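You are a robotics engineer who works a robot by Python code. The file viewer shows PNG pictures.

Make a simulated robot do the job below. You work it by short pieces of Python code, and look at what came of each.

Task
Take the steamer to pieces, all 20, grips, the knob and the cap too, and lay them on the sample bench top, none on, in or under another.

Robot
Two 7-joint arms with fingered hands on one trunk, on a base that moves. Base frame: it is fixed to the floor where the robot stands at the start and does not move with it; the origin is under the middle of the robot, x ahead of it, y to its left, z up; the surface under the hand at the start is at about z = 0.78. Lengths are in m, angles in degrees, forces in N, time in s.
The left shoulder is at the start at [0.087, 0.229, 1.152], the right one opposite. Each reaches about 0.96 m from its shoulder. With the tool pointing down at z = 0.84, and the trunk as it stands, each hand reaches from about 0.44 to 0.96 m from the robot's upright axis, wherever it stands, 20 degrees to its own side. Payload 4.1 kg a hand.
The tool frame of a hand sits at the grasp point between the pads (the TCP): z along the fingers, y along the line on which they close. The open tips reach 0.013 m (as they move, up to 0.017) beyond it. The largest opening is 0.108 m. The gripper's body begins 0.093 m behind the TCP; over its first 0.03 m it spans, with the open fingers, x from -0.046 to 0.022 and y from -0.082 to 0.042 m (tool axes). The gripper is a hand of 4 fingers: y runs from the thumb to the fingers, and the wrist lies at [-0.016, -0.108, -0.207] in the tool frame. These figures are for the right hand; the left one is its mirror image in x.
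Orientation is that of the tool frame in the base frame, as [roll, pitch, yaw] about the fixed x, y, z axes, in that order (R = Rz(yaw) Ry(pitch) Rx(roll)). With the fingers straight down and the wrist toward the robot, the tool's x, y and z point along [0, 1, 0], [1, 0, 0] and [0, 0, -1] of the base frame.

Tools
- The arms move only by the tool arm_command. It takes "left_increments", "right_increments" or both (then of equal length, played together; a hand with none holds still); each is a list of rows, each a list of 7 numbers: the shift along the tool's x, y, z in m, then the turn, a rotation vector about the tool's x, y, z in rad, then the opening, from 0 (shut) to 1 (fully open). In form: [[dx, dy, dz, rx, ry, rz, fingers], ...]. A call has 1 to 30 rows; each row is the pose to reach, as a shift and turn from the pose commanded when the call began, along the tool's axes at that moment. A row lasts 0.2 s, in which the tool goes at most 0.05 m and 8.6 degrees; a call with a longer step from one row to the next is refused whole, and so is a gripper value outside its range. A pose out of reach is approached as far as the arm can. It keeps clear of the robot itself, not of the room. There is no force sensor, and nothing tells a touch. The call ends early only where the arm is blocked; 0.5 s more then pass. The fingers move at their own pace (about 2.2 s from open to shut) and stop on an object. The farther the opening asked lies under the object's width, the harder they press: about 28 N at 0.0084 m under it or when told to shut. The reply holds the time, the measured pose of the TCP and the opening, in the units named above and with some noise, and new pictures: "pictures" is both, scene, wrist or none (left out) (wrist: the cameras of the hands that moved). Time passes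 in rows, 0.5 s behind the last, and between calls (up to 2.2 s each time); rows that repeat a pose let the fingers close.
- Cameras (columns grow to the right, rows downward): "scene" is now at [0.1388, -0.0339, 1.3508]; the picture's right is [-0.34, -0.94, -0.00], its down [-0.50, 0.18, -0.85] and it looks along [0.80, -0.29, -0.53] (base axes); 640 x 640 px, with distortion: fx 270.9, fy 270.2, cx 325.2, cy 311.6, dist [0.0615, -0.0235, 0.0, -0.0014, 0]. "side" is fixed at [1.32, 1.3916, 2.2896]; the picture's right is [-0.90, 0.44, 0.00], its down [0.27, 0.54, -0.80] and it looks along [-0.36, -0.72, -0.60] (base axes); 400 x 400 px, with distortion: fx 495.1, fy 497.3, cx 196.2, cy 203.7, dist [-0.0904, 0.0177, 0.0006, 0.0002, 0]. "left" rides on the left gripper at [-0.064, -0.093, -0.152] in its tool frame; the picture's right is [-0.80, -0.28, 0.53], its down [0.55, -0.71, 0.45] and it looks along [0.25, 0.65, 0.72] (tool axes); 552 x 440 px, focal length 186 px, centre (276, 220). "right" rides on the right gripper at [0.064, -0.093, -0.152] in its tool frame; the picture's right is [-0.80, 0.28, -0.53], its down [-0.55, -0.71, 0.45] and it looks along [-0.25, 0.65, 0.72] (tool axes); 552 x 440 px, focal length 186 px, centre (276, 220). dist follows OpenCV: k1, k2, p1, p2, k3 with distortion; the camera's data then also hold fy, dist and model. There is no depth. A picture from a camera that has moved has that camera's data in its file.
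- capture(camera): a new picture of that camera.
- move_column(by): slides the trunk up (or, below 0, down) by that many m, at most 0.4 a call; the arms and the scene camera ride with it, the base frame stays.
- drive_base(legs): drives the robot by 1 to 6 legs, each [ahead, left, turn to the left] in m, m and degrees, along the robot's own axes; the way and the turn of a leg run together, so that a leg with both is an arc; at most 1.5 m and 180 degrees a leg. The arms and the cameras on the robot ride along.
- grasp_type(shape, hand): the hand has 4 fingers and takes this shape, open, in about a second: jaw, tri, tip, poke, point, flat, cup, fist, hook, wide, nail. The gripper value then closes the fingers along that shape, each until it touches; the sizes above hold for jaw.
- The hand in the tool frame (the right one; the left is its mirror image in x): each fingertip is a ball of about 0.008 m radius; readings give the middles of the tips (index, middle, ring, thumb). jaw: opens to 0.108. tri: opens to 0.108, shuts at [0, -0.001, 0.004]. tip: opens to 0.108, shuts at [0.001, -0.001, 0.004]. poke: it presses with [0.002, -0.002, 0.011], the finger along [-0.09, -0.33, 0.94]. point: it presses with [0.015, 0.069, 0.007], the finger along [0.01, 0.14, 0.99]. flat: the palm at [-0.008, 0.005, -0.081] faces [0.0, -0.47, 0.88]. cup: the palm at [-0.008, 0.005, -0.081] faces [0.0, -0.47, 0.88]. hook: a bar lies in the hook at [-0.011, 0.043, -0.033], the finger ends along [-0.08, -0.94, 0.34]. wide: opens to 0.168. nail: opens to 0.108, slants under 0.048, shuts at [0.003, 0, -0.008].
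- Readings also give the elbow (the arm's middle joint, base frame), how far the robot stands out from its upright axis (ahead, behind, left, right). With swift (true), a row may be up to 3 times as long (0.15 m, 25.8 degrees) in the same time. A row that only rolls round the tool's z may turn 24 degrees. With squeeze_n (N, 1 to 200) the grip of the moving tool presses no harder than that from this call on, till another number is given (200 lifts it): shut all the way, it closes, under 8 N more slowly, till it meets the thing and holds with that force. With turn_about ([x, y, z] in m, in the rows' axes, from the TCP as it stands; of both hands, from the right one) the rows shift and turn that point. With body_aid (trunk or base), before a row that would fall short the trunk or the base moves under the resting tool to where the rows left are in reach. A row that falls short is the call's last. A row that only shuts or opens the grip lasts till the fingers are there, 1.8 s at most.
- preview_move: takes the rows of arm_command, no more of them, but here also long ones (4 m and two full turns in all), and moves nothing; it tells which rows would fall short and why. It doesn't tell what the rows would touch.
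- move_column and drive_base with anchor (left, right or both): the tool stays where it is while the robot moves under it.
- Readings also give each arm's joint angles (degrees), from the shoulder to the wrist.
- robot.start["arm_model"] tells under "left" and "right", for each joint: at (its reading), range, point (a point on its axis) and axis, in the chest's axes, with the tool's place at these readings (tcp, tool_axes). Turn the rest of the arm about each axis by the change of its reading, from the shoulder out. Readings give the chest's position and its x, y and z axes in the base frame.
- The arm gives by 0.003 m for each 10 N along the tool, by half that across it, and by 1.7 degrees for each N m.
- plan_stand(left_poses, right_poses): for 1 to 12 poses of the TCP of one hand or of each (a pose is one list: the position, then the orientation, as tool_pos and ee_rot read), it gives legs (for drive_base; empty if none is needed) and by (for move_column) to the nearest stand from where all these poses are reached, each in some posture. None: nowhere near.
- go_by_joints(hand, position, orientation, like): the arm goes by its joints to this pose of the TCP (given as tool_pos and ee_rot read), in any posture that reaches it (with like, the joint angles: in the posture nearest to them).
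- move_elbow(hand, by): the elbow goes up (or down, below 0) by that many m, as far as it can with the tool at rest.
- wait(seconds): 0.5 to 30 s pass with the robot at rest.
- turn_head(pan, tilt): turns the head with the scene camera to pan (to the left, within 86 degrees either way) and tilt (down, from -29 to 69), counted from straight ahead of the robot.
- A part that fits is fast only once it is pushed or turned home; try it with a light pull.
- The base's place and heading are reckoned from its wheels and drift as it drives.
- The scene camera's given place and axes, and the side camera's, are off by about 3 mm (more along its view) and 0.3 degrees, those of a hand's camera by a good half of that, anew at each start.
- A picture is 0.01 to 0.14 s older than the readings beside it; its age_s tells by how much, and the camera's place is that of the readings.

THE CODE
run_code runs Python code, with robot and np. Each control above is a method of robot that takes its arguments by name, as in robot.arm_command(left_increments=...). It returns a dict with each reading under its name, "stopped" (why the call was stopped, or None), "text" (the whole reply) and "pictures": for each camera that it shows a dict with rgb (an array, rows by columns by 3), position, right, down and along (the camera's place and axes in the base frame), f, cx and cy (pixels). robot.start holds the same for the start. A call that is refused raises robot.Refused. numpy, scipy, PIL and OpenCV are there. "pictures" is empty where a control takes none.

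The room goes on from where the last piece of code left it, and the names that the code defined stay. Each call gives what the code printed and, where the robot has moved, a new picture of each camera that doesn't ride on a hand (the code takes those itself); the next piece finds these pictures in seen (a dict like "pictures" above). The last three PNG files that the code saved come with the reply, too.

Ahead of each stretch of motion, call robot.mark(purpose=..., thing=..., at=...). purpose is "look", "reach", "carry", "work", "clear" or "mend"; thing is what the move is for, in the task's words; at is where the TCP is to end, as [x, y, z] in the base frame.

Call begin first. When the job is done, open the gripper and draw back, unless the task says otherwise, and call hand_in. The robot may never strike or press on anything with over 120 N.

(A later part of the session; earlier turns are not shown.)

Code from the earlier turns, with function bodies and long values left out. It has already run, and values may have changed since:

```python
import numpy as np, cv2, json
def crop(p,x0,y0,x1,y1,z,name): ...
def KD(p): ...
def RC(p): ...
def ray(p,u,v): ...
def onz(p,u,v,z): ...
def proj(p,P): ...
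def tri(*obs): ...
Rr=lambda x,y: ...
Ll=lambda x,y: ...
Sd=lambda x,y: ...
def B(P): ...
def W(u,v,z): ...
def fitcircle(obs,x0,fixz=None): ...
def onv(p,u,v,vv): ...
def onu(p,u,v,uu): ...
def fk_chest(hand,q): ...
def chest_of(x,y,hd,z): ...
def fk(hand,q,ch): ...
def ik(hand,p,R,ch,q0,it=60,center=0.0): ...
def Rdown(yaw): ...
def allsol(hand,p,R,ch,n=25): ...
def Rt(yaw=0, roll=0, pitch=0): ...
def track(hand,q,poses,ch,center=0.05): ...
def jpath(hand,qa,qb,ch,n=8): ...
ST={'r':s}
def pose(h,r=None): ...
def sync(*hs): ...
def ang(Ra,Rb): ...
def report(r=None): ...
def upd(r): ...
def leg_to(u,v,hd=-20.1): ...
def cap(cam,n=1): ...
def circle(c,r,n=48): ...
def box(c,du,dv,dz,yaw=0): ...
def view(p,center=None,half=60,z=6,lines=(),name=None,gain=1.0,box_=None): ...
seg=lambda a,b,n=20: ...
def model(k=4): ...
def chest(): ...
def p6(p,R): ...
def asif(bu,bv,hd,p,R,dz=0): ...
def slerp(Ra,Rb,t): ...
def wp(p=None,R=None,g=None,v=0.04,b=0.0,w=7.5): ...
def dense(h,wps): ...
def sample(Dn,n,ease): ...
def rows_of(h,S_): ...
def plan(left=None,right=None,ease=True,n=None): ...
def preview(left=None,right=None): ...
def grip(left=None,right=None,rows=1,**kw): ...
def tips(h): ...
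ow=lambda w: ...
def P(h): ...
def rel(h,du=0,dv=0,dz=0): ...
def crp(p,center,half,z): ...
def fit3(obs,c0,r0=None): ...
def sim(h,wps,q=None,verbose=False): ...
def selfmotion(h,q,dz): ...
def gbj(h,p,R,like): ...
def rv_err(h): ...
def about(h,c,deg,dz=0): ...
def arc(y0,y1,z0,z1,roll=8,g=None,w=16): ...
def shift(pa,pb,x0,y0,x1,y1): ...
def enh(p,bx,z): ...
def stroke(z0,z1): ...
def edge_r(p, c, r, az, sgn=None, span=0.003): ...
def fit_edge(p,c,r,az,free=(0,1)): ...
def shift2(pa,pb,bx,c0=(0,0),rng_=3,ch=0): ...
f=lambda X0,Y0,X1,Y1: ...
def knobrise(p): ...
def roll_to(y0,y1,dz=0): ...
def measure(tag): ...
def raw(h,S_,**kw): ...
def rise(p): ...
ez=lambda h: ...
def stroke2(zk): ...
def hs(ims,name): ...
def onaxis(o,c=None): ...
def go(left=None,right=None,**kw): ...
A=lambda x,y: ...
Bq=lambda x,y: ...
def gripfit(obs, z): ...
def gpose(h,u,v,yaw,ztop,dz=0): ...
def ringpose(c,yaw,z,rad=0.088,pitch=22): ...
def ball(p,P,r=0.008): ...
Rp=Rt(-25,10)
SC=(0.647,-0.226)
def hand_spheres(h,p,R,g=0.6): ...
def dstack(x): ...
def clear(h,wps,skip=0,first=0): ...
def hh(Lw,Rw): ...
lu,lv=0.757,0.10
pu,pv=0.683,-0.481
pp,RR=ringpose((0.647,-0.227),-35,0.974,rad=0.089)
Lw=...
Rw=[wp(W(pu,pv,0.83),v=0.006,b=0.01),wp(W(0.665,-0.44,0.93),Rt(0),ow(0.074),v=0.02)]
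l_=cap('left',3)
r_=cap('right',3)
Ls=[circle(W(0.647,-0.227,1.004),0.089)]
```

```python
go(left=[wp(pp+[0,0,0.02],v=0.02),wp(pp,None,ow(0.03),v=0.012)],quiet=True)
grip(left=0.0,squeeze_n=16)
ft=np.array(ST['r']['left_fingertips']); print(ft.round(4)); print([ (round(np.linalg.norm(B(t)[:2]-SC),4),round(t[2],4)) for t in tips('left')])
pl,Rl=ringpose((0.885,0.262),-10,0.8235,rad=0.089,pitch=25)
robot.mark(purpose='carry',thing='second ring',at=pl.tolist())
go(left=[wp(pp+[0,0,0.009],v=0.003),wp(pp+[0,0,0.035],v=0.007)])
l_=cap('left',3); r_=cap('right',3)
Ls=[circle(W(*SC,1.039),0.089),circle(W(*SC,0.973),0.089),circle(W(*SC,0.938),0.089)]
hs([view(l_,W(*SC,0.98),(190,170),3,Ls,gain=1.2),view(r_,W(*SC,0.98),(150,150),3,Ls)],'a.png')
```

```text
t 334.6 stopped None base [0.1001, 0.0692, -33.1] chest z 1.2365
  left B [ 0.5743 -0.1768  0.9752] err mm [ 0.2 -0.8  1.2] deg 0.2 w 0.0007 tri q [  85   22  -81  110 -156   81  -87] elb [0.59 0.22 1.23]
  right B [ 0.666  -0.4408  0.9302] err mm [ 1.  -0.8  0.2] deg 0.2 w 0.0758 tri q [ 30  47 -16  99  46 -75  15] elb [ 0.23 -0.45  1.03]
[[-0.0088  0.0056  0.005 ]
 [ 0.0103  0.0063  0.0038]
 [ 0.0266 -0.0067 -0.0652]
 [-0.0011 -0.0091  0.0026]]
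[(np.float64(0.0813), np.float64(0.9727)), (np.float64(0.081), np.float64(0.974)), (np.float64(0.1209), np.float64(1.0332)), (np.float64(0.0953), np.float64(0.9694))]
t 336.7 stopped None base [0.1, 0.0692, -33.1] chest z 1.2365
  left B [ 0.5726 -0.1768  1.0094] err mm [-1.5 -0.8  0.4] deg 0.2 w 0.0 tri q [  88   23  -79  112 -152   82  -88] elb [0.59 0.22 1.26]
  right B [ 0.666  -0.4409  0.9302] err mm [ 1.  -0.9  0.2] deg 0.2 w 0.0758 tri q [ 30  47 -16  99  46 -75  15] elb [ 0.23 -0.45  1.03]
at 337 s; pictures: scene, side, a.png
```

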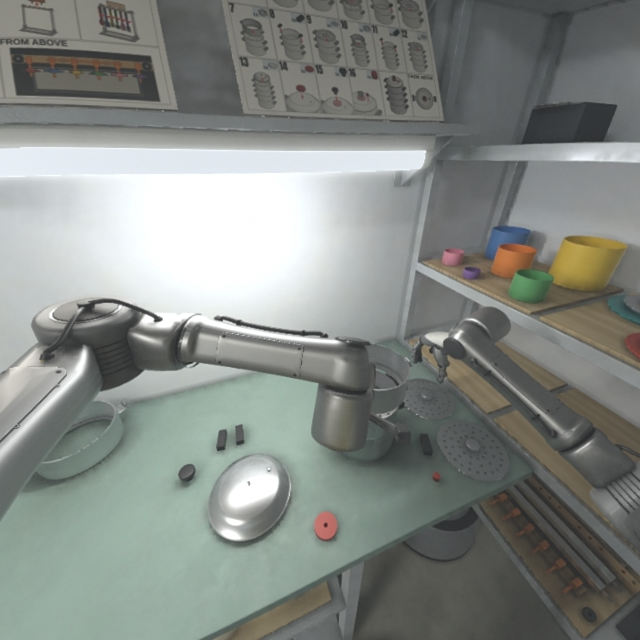

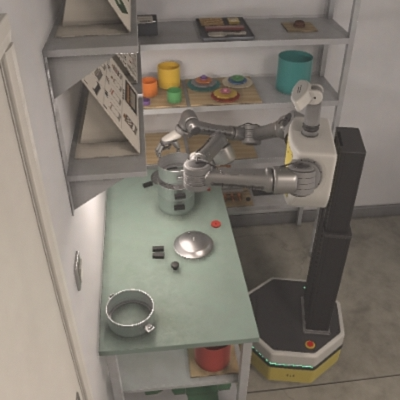

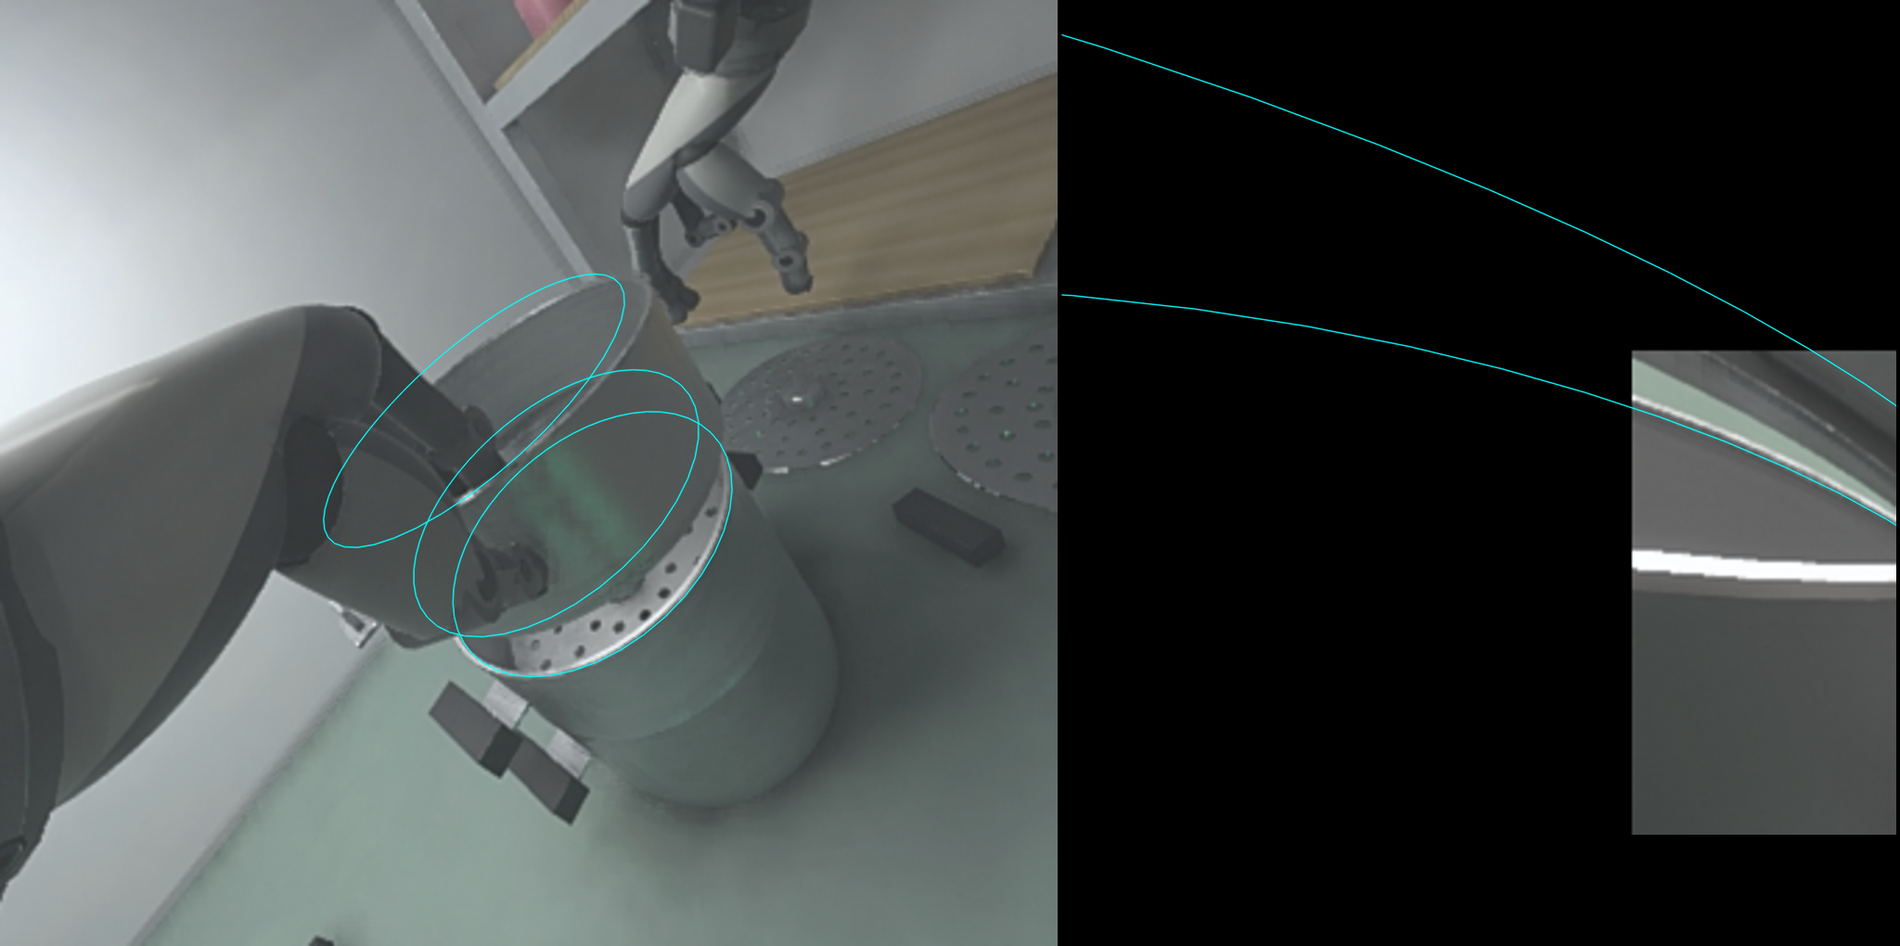

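```python
STK=dict(top=0.938,tabs=[(5,0.926),(4.5,0.86)])
gp,gR=gpose('right',0.658,-0.3395,5,0.926,-0.0015)
pl,Rl=ringpose((0.885,0.262),-10,0.8235,rad=0.089,pitch=26)
Lw=[wp(pp+[0,0,0.056],Rt(-35,0,25),v=0.015,b=0.012),wp(W(0.65,0.0,1.02),Rt(-28,0,26),v=0.032,b=0.1),wp(pl+[0,0,0.1],Rl,v=0.035,b=0.06),wp(pl+[0,0,0.03],v=0.018)]
Rw=[wp(W(0.665,-0.435,0.98),v=0.02,b=0.04),wp(gp+[0,0,0.055],gR,b=0.01),wp(gp+[0,0,0.045])]
print(sim('left',Lw),sim('right',Rw))
go(Lw,Rw)
l_=cap('left',3); r_=cap('right',4); s=cap('scene',3); sd=cap('side',4)
c=(0.885,0.262)
Ls=[circle(W(*c,0.8835),0.089),circle(W(*c,0.8175),0.089),circle(W(*c,0.78),0.089)]
hs([view(l_,W(*c,0.84),(170,150),3,Ls,gain=1.2),view(sd,W(*c,0.83),(55,55),8,Ls)],'a.png')
gc=W(0.658,-0.3395,0.926)
hs([view(r_,gc,(50,60),7,box(gc,0.0505,0.019,0.0135,5)+[ball(r_,t) for t in tips('right')],gain=1.3),view(r_,W(*SC,0.91),(110,105),4,[circle(W(*SC,0.938),0.089),circle(W(*SC,0.8925),0.0155)])],'b.png')
```

```text
(array([   9.5085,   35.7709,   -2.3102,  102.7332, -161.    ,   47.3022, -159.6678]), np.float64(0.0019365074309848074), array([ 0.223, -0.059]), array([0.34, 0.51, 0.93])) (array([ 32.4612,  44.216 , -20.47  , 110.5302,  44.4145, -82.5265,  22.5034]), np.float64(8.064618694269648e-05), array([-0.454, -0.455]), array([ 0.25, -0.43,  1.02]))
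t 342.1 stopped None base [0.1, 0.0692, -33.1] chest z 1.2368
  left B [0.7987 0.2744 0.8526] err mm [ 1.4 -3.  -0.9] deg 0.2 w 0.0 tri q [  13   47  -14  104 -164   46 -142] elb [0.36 0.55 0.98]
  right B [ 0.6582 -0.3391  0.9672] err mm [ 0.3 -0.3  1.2] deg 0.1 w 0.0758 tri q [ 32  44 -20 111  44 -83  23] elb [ 0.25 -0.44  1.02]
at 342 s; pictures: scene, side, a.png, b.png
```

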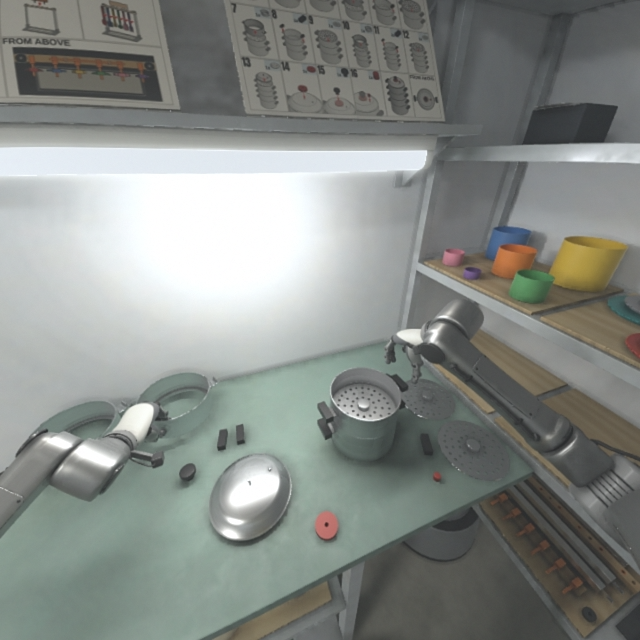

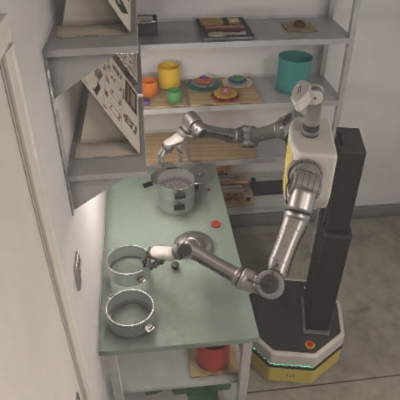

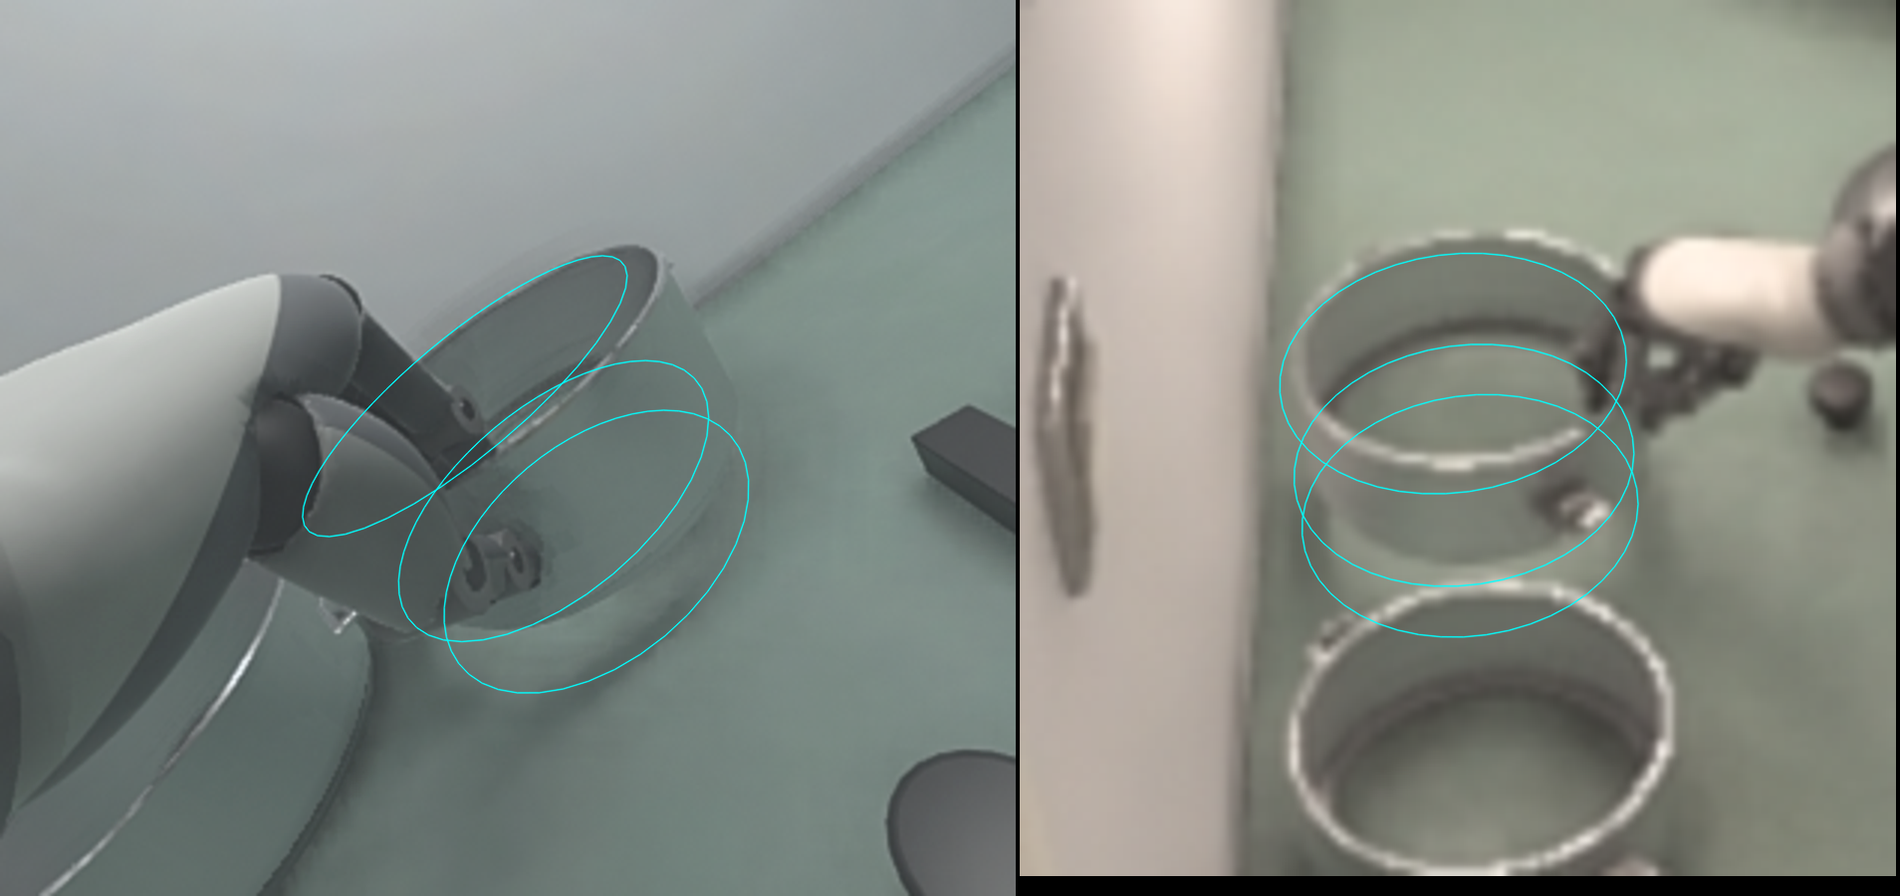

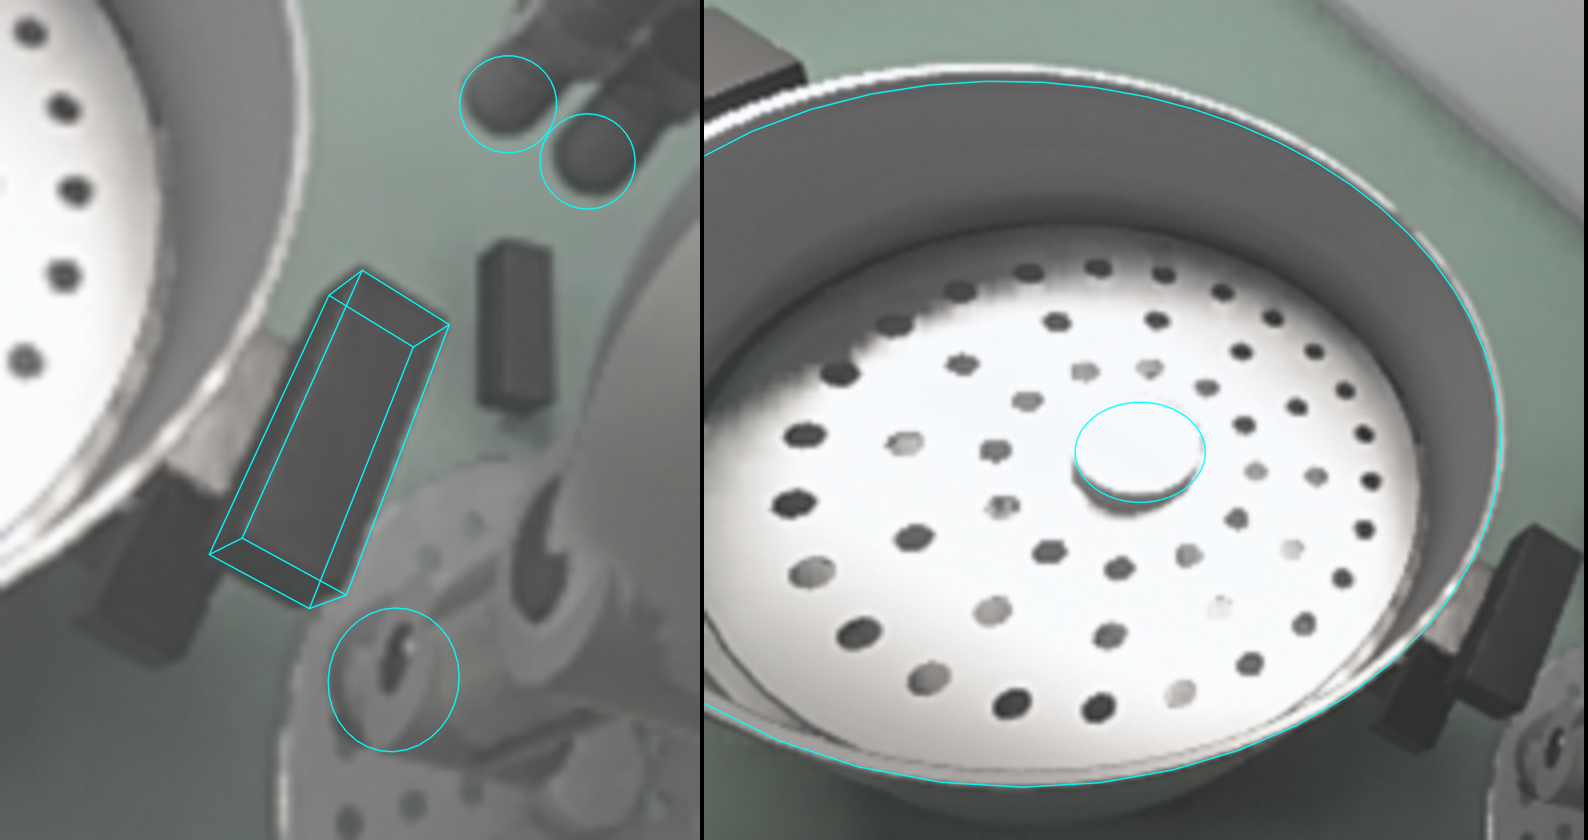

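```python
Lw=[wp(pl+[0,0,0.012],v=0.01),wp(pl,v=0.004)]
print(sim('left',Lw))
go(Lw)
l_=cap('left',3); s=cap('scene',3)
c=(0.88,0.245)
Ls=[circle(W(*c,0.855),0.089),circle(W(*c,0.78),0.086)]
hs([view(l_,W(*c,0.82),(170,150),3,Ls,gain=1.2),view(s,W(*c,0.82),(70,60),6,Ls)],'a.png')
```

```text
(array([   7.7752,   28.1782,    2.232 ,   98.9747, -161.    ,   43.9754, -169.    ]), np.float64(0.0016367719922658708), array([0.472, 0.326]), array([0.32, 0.47, 0.91]))
t 343.8 stopped None base [0.1, 0.0692, -33.1] chest z 1.2361
  left B [0.7984 0.2734 0.8276] err mm [ 1.  -4.   4.1] deg 0.5 w 0.0 tri q [  10   39   -8  100 -164   43 -153] elb [0.34 0.52 0.95]
  right B [ 0.6574 -0.3408  0.9675] err mm [-0.6 -2.1  1.5] deg 0.1 w 0.0758 tri q [ 32  44 -20 111  44 -83  23] elb [ 0.25 -0.43  1.03]
at 344 s; pictures: scene, side, a.png
```

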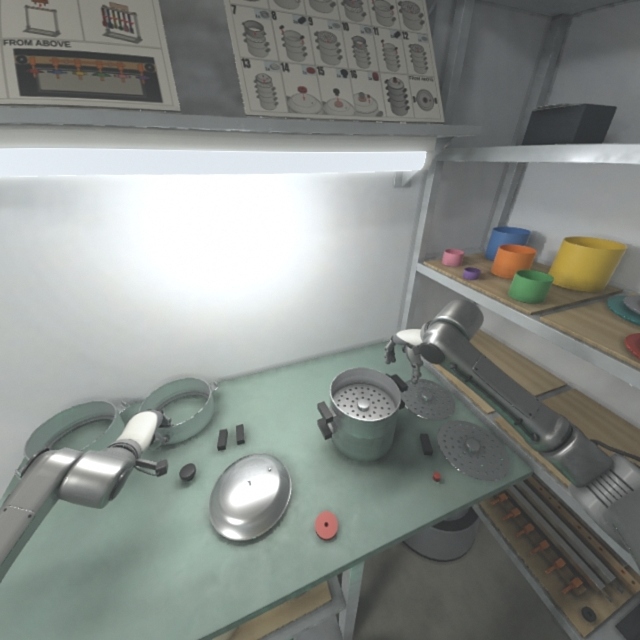

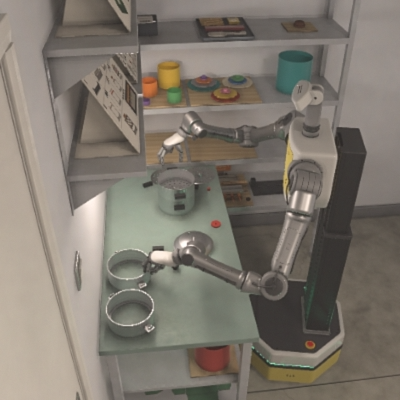

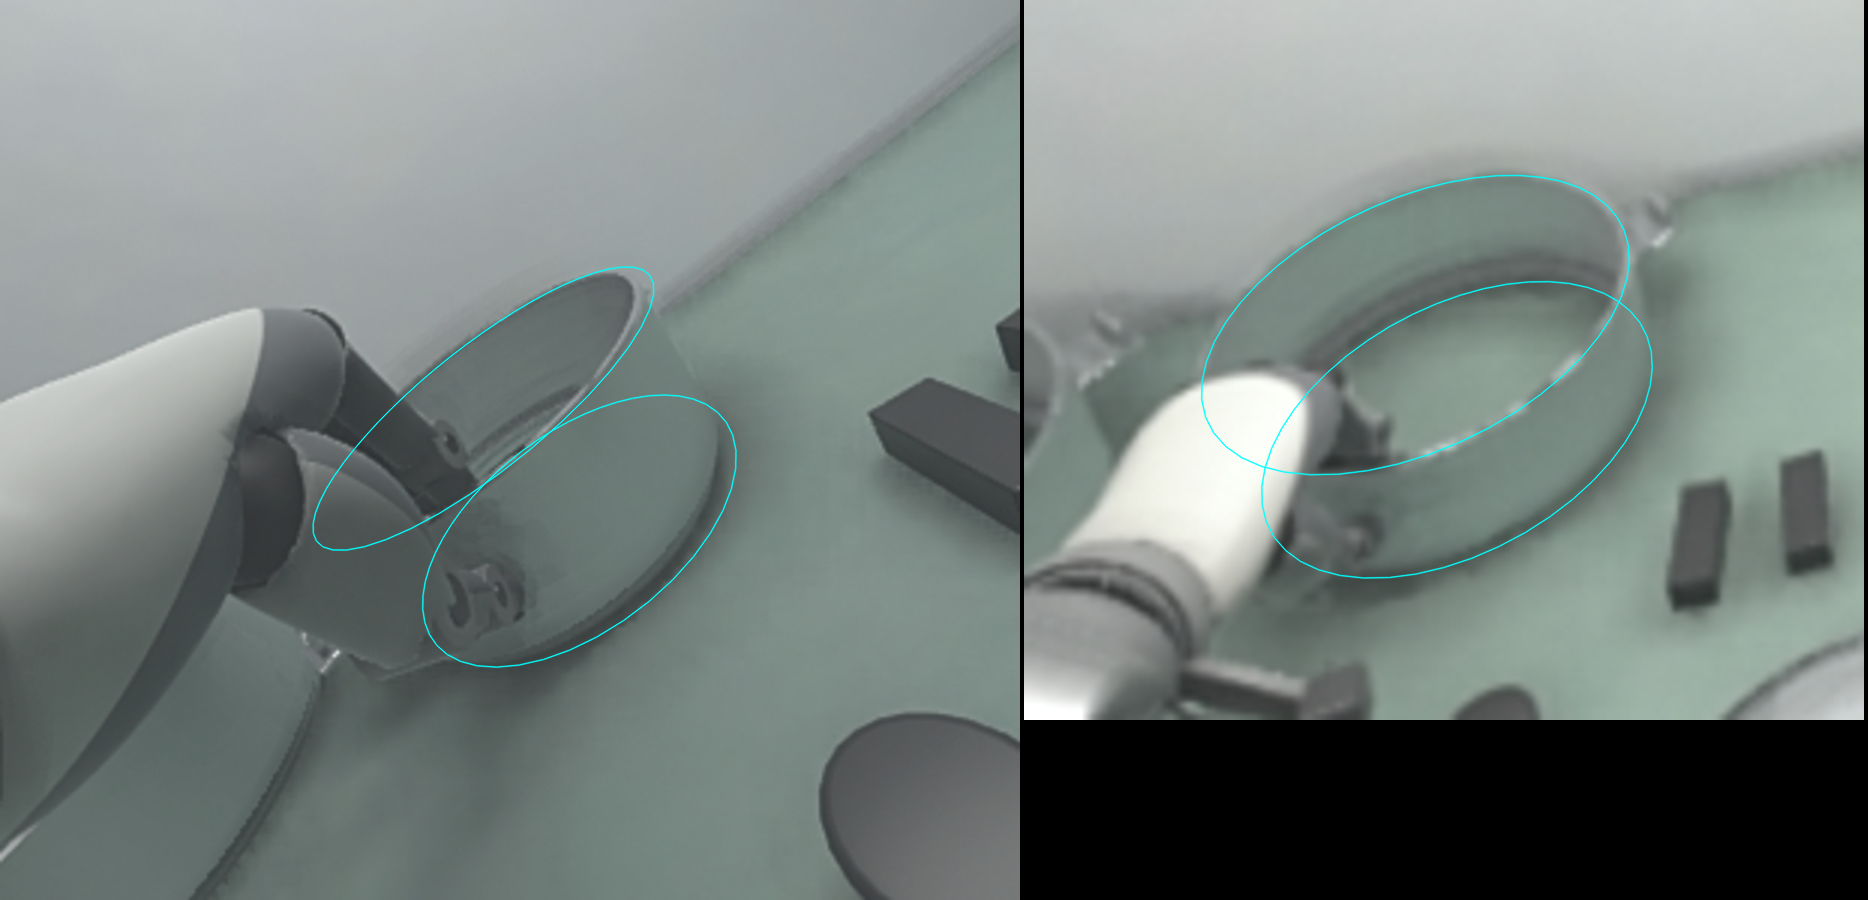

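```python
SC=(0.648,-0.2255)
Lw=[wp(pl+[0,0,0.06],Rt(-10,0,24),ow(0.04),v=0.02,b=0.015),wp(W(0.74,0.15,0.96),Rt(-12,4,12),ow(0.05),b=0.06),wp(W(0.67,-0.06,1.0),Rt(-20,10,3),b=0.08),wp(W(*SC,0.985),Rp,b=0.03),wp(W(*SC,0.919),v=0.02)]
print(sim('left',Lw,verbose=True),clear('left',Lw),hh(Lw,None)); preview(Lw,None)
```

```text
[0.8  0.28 0.83] [   8.   31.    0.  100. -161.   45. -166.] 0.0 [0.32 0.48 0.92] [0.62 0.33 0.97]
[0.8  0.28 0.84] [   9.   32.    1.  101. -160.   48. -166.] 0.0 [0.33 0.49 0.92] [0.62 0.33 0.99]
[0.8  0.28 0.86] [  10.   32.    1.  103. -160.   50. -165.] 0.0 [0.34 0.49 0.92] [0.62 0.33 1.  ]
[0.8  0.28 0.87] [  11.   33.    2.  104. -159.   53. -165.] 0.0 [0.34 0.49 0.93] [0.62 0.33 1.02]
[0.79 0.26 0.89] [  13.   33.    2.  107. -159.   59. -164.] 0.0 [0.35 0.49 0.93] [0.62 0.31 1.04]
[0.78 0.23 0.91] [  16.   31.    1.  110. -159.   68. -162.] 0.0 [0.37 0.47 0.93] [0.61 0.28 1.07]
[0.76 0.2  0.93] [  19.   29.   -1.  113. -160.   76. -160.] 0.0 [0.39 0.45 0.93] [0.61 0.25 1.1 ]
[0.75 0.17 0.95] [  23.   27.   -2.  115. -161.   83. -158.] 0.0 [0.41 0.43 0.94] [0.6  0.23 1.12]
[0.74 0.13 0.96] [  26.   25.   -4.  115. -161.   89. -156.] 0.0 [0.43 0.41 0.94] [0.6  0.2  1.14]
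[0.72 0.1  0.97] [  30.   24.   -8.  115. -161.   92. -153.] 0.0 [0.45 0.39 0.95] [0.59 0.17 1.15]
[0.71 0.06 0.98] [  33.   21.  -11.  114. -161.   95. -151.] 0.0 [0.46 0.37 0.96] [0.59 0.13 1.16]
[0.7  0.03 0.98] [  37.   19.  -14.  112. -161.   97. -148.] 0.0 [0.47 0.34 0.96] [0.58 0.1  1.17]
[ 0.69 -0.01  0.99] [  40.   16.  -16.  110. -161.   98. -146.] 0.0 [0.48 0.31 0.97] [0.58 0.07 1.18]
[ 0.68 -0.05  0.99] [  43.   14.  -19.  107. -161.   99. -144.] 0.0 [0.49 0.29 0.98] [0.58 0.04 1.19]
[ 0.67 -0.09  1.  ] [  46.   11.  -22.  103. -161.   98. -142.] 0.0 [0.5  0.26 0.99] [0.58 0.   1.19]
[ 0.66 -0.12  0.99] [  49.    9.  -25.   98. -161.   96. -140.] 0.0 [0.51 0.24 1.01] [ 0.57 -0.03  1.19]
[ 0.66 -0.16  0.99] [  52.    6.  -27.   92. -161.   94. -138.] 0.0 [0.51 0.21 1.02] [ 0.57 -0.07  1.19]
[ 0.65 -0.2   0.99] [  56.    3.  -29.   86. -161.   91. -137.] 0.0 [0.51 0.18 1.04] [ 0.57 -0.11  1.19]
[ 0.65 -0.22  0.97] [  57.    1.  -31.   81. -161.   87. -136.] 0.0 [0.51 0.17 1.04] [ 0.57 -0.13  1.17]
[ 0.65 -0.23  0.95] [  56.    1.  -33.   80. -161.   85. -136.] 0.0 [0.5  0.18 1.03] [ 0.57 -0.13  1.15]
[ 0.65 -0.23  0.93] [  55.    2.  -35.   79. -161.   82. -135.] 0.0 [0.5  0.18 1.03] [ 0.57 -0.13  1.13]
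[ 0.65 -0.23  0.92] [  54.    2.  -36.   78. -161.   81. -135.] 0.0 [0.5  0.18 1.03] [ 0.57 -0.13  1.12]
(array([  54.2665,    1.7558,  -35.8781,   78.1878, -161.    ,   81.1588, -134.6352]), np.float64(0.00017845814759864735), array([ 0.172, -0.133]), array([0.5 , 0.18, 1.03])) ((np.float64(0.03), 21, 4), 22) (np.float64(0.02), 19, 14, 14)
preview 22 rows: every row is in reach
at 344 s; pictures: scene, side
```

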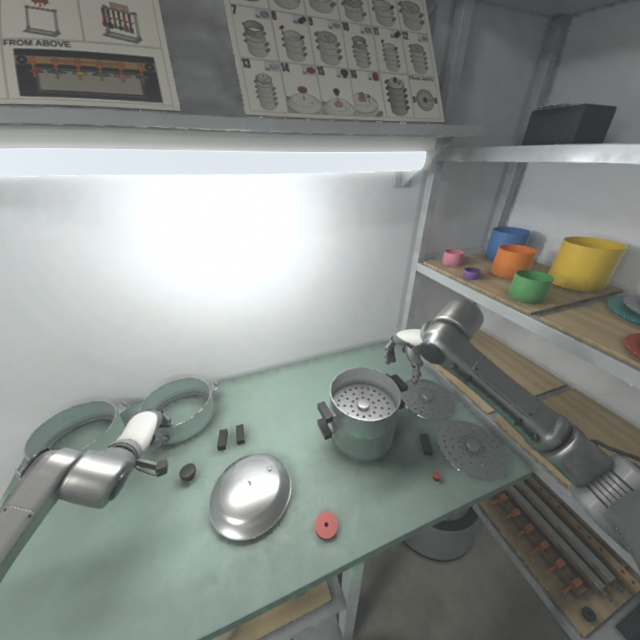

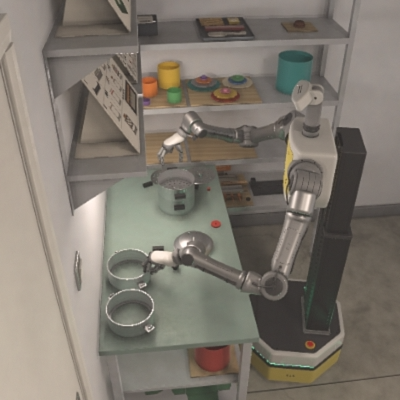

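```python
Rp=Rt(-30,10)
Lw=[wp(pl+[0,0,0.06],Rt(-10,0,24),ow(0.04),v=0.02,b=0.015),wp(W(0.74,0.15,0.96),Rt(-14,4,12),ow(0.05),b=0.06),wp(W(0.67,-0.06,1.0),Rt(-25,10,3),b=0.08),wp(W(*SC,0.985),Rp,b=0.03),wp(W(*SC,0.919),v=0.02)]
print(hh(Lw,None))
robot.mark(purpose='clear',thing='second ring',at=(pl+[0,0,0.06]).tolist())
go(left=[wp(pl+[0,0,0.002],None,ow(0.036))],quiet=True)
robot.mark(purpose='reach',thing='third tier (steady it by its plate)',at=W(*SC,0.893).tolist())
go(Lw)
l_=cap('left',3); r_=cap('right',3)
hs([view(l_,W(*SC,0.905),(120,130),3.5,[circle(W(*SC,0.938),0.089),circle(W(*SC,0.8925),0.0155)]+box(W(0.638,-0.112,0.926),0.0505,0.019,0.0135,5),gain=1.2),view(r_,W(*SC,0.905),(110,110),4,[circle(W(*SC,0.8925),0.0155)])],'a.png')
```

```text
(np.float64(0.029), 19, 14, 14)
t 351.5 stopped None base [0.1001, 0.0692, -33.1] chest z 1.2377
  left B [ 0.6477 -0.2278  0.9199] err mm [-0.3 -2.3  0.9] deg 0.2 w 0.0487 tri q [  69   13  -58   76 -140   68 -122] elb [0.56 0.21 1.12]
  right B [ 0.6582 -0.3416  0.9674] err mm [ 0.3 -2.9  1.4] deg 0.1 w 0.0758 tri q [ 32  44 -20 111  44 -83  23] elb [ 0.25 -0.43  1.03]
at 352 s; pictures: scene, side, a.png
```

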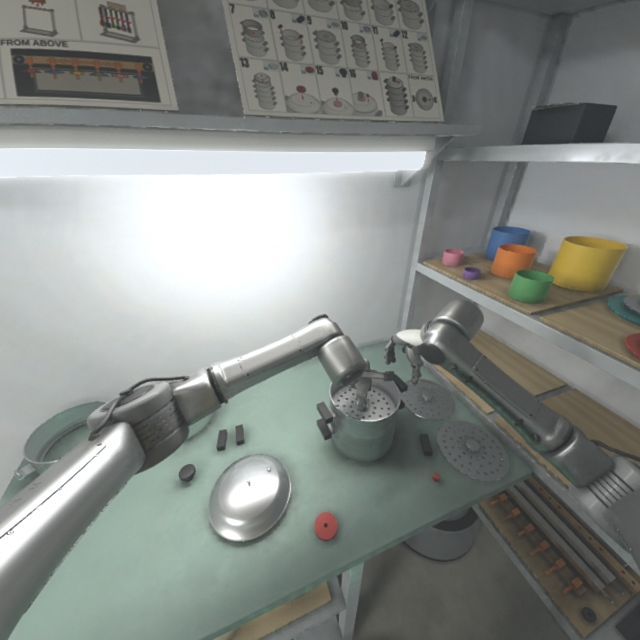

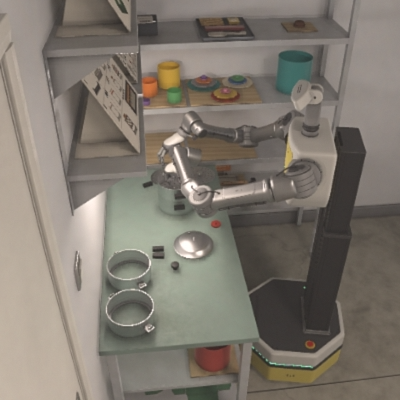

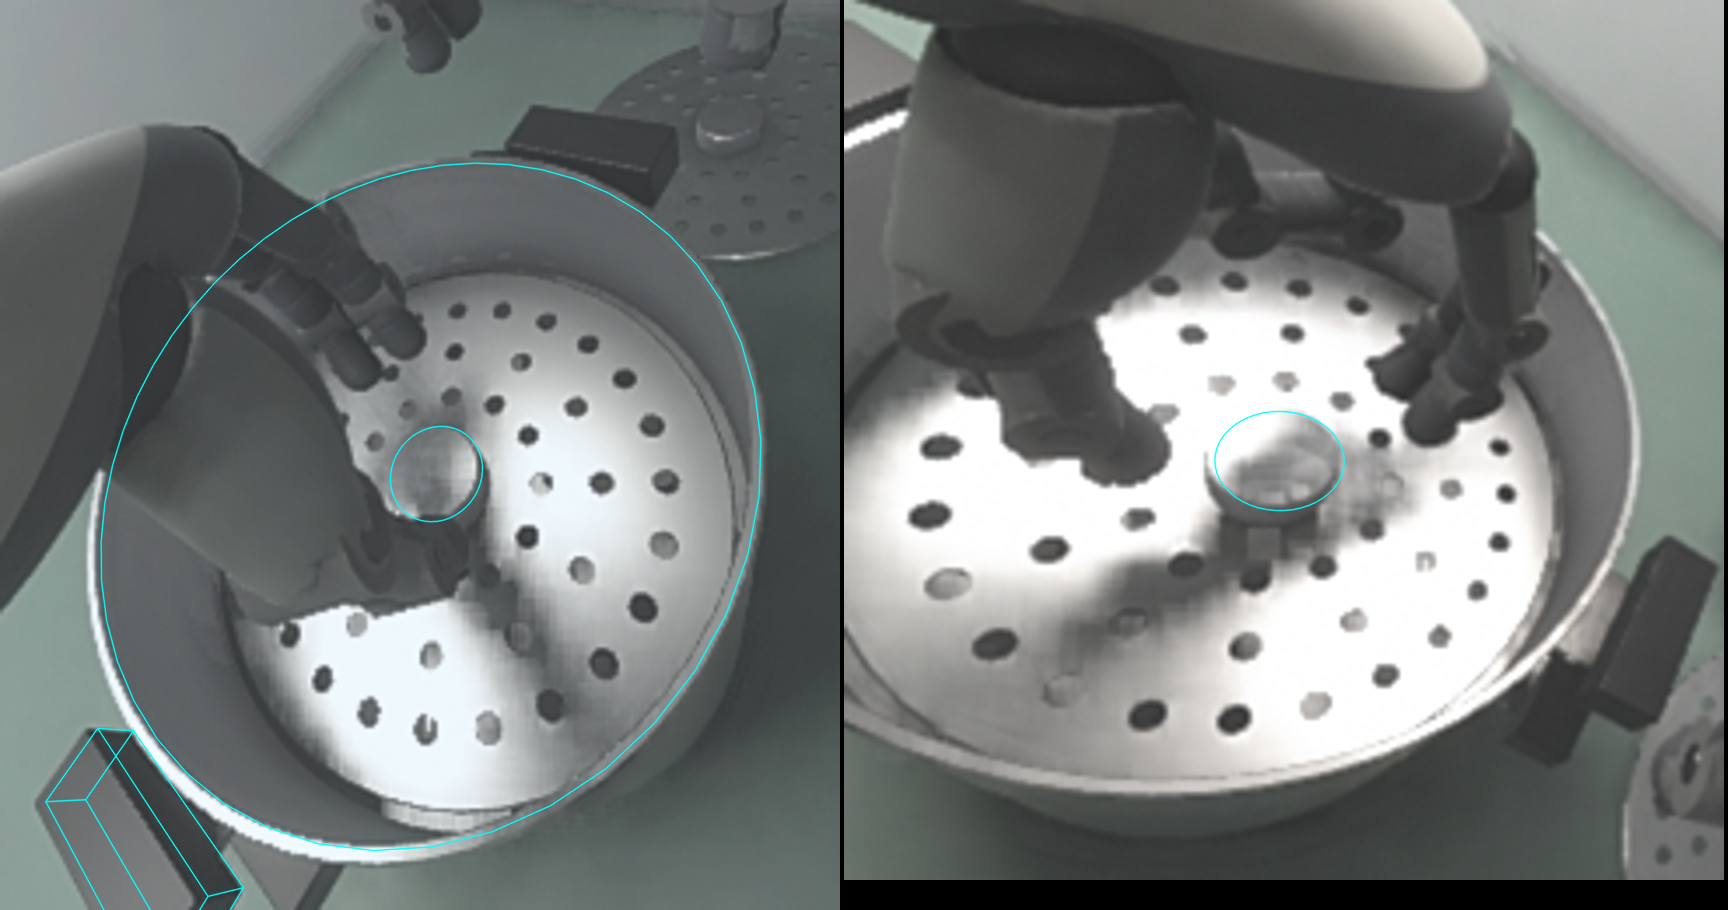

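```python
robot.mark(purpose='reach',thing='right grip of the third tier',at=gp.tolist())
go(left=[wp(W(*SC,0.899),v=0.012),wp(W(*SC,0.8885),v=0.004)],right=[wp(gp+[0,0,0.01],gR,v=0.012),wp(gp,v=0.004)])
r_=cap('right',3)
view(r_,P('right'),(60,65),7,[ball(r_,t) for t in tips('right')]+box(W(0.658,-0.3395,0.926),0.0505,0.019,0.0135,5),name='a.png',gain=1.3)
```

```text
t 354.1 stopped None base [0.1, 0.0692, -33.1] chest z 1.2373
  left B [ 0.6475 -0.2273  0.8952] err mm [-0.5 -1.8  6.7] deg 0.8 w 0.0494 tri q [  67   13  -60   75 -141   65 -121] elb [0.56 0.21 1.11]
  right B [ 0.6592 -0.3392  0.9225] err mm [ 1.3 -0.5  1.5] deg 0.1 w 0.0758 tri q [ 29  43 -22 109  41 -78  21] elb [ 0.24 -0.42  1.01]
a.png origin 212 192 zoom 7
at 354 s; pictures: scene, side, a.png
```

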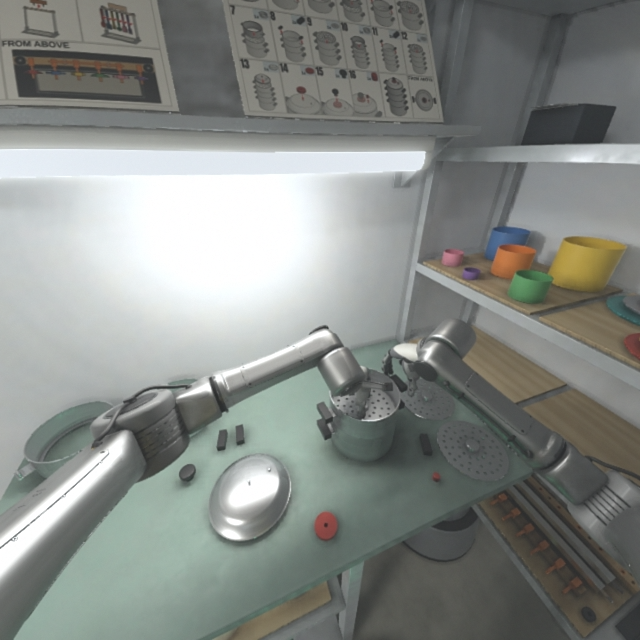

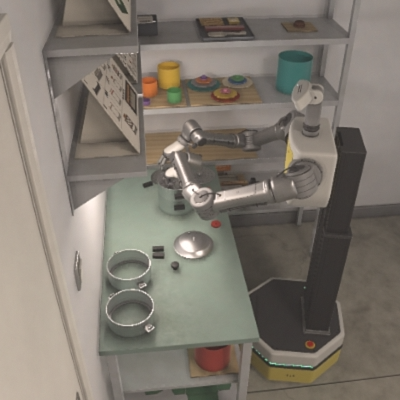

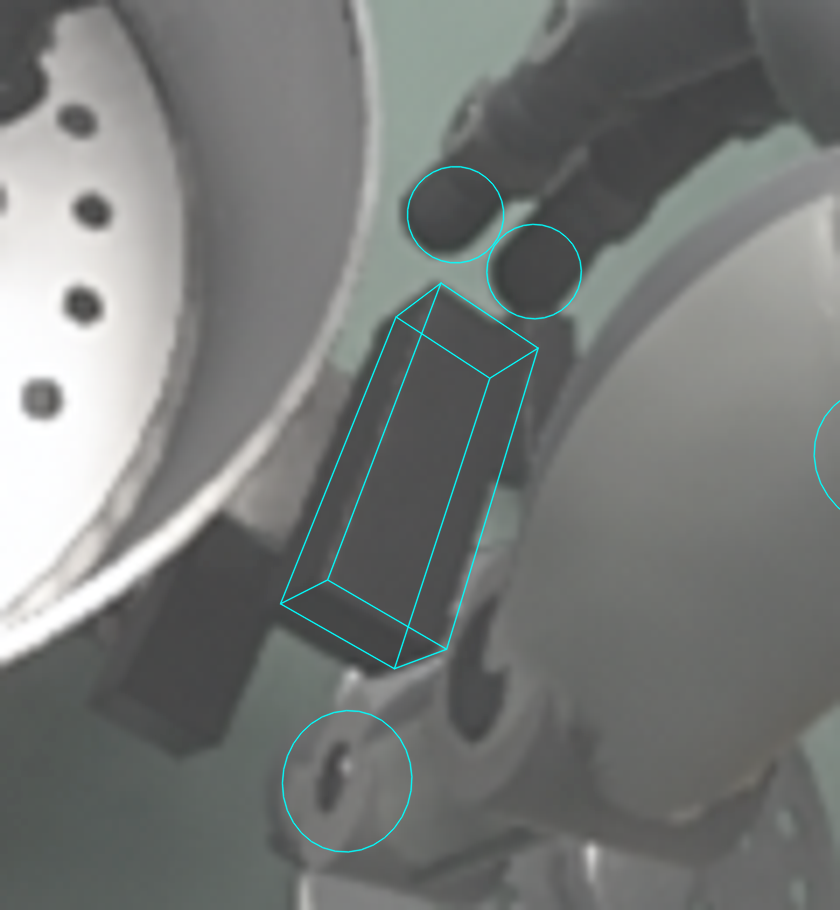

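```python
gp=gp+W(-0.001,0.0008,-0.0005)
go(right=[wp(gp,None,ow(0.066))],quiet=True)
grip(right=0.0,squeeze_n=16)
ft=np.array(ST['r']['right_fingertips']); print(ft.round(4))
if ft[0,1]>0.024 and ft[1,1]>0.024 and ft[3,1]<-0.024:
    robot.mark(purpose='work',thing='right grip of the third tier',at=(gp+[0,0,0.025]).tolist())
    go(right=[wp(gp+[0,0,0.008],v=0.003),wp(gp+[0,0,0.025],v=0.006)])
    print(np.round(ST['r']['right_fingertips'],4))
r_=cap('right',3); l_=cap('left',3)
hs([view(r_,P('right'),(70,70),6,[],gain=1.3),view(l_,P('right'),(70,70),6,[],gain=1.3)],'a.png')
u,v,yaw=0.478,-0.272,0
Rw=[wp(rel('right',-0.01,-0.02,0.006),v=0.015,b=0.01),wp(W(0.585,-0.385,0.93),Rt(0),v=0.03,b=0.04),wp(W(0.515,-0.335,0.85),v=0.03,b=0.04),wp(W(u,v,0.825),Rt(yaw),v=0.025,b=0.012),wp(W(u,v,0.808),v=0.008)]
print(sim('right',Rw),clear('right',Rw,skip=2))
```

```text
t 356.3 stopped None base [0.1001, 0.0692, -33.1] chest z 1.2373
  left B [ 0.6463 -0.2276  0.8951] err mm [-1.7 -2.1  6.6] deg 0.8 w 0.0495 tri q [  67   13  -60   75 -142   66 -121] elb [0.56 0.21 1.11]
  right B [ 0.6575 -0.338   0.9237] err mm [ 0.6 -0.1  3.2] deg 0.1 w 0.0474 tri q [ 29  43 -22 109  41 -78  21] elb [ 0.24 -0.43  1.01]
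[[ 0.0098  0.0307  0.0046]
 [-0.0095  0.0311  0.004 ]
 [-0.0276 -0.0065 -0.0656]
 [-0.0032 -0.0321  0.0032]]
t 358.2 stopped None base [0.1001, 0.0692, -33.1] chest z 1.2373
  left B [ 0.647  -0.2275  0.8952] err mm [-1.  -2.   6.7] deg 0.9 w 0.0506 tri q [  67   13  -60   75 -142   66 -121] elb [0.56 0.21 1.11]
  right B [ 0.6578 -0.338   0.9477] err mm [ 0.9 -0.1  2.2] deg 0.1 w 0.0454 tri q [ 31  44 -21 110  43 -81  22] elb [ 0.24 -0.43  1.01]
[[ 0.0098  0.0307  0.0046]
 [-0.0095  0.0311  0.004 ]
 [-0.0274 -0.0045 -0.0707]
 [-0.0032 -0.0321  0.0032]]
(array([ -1.3125,  38.4254, -25.8697, 129.6841,  16.669 , -73.6886,  30.0514]), np.float64(0.00015295586988174547), array([-0.45 , -0.395]), array([ 0.05, -0.38,  0.93])) ((np.float64(0.007), 2, 0), 14)
at 358 s; pictures: scene, side, a.png
```

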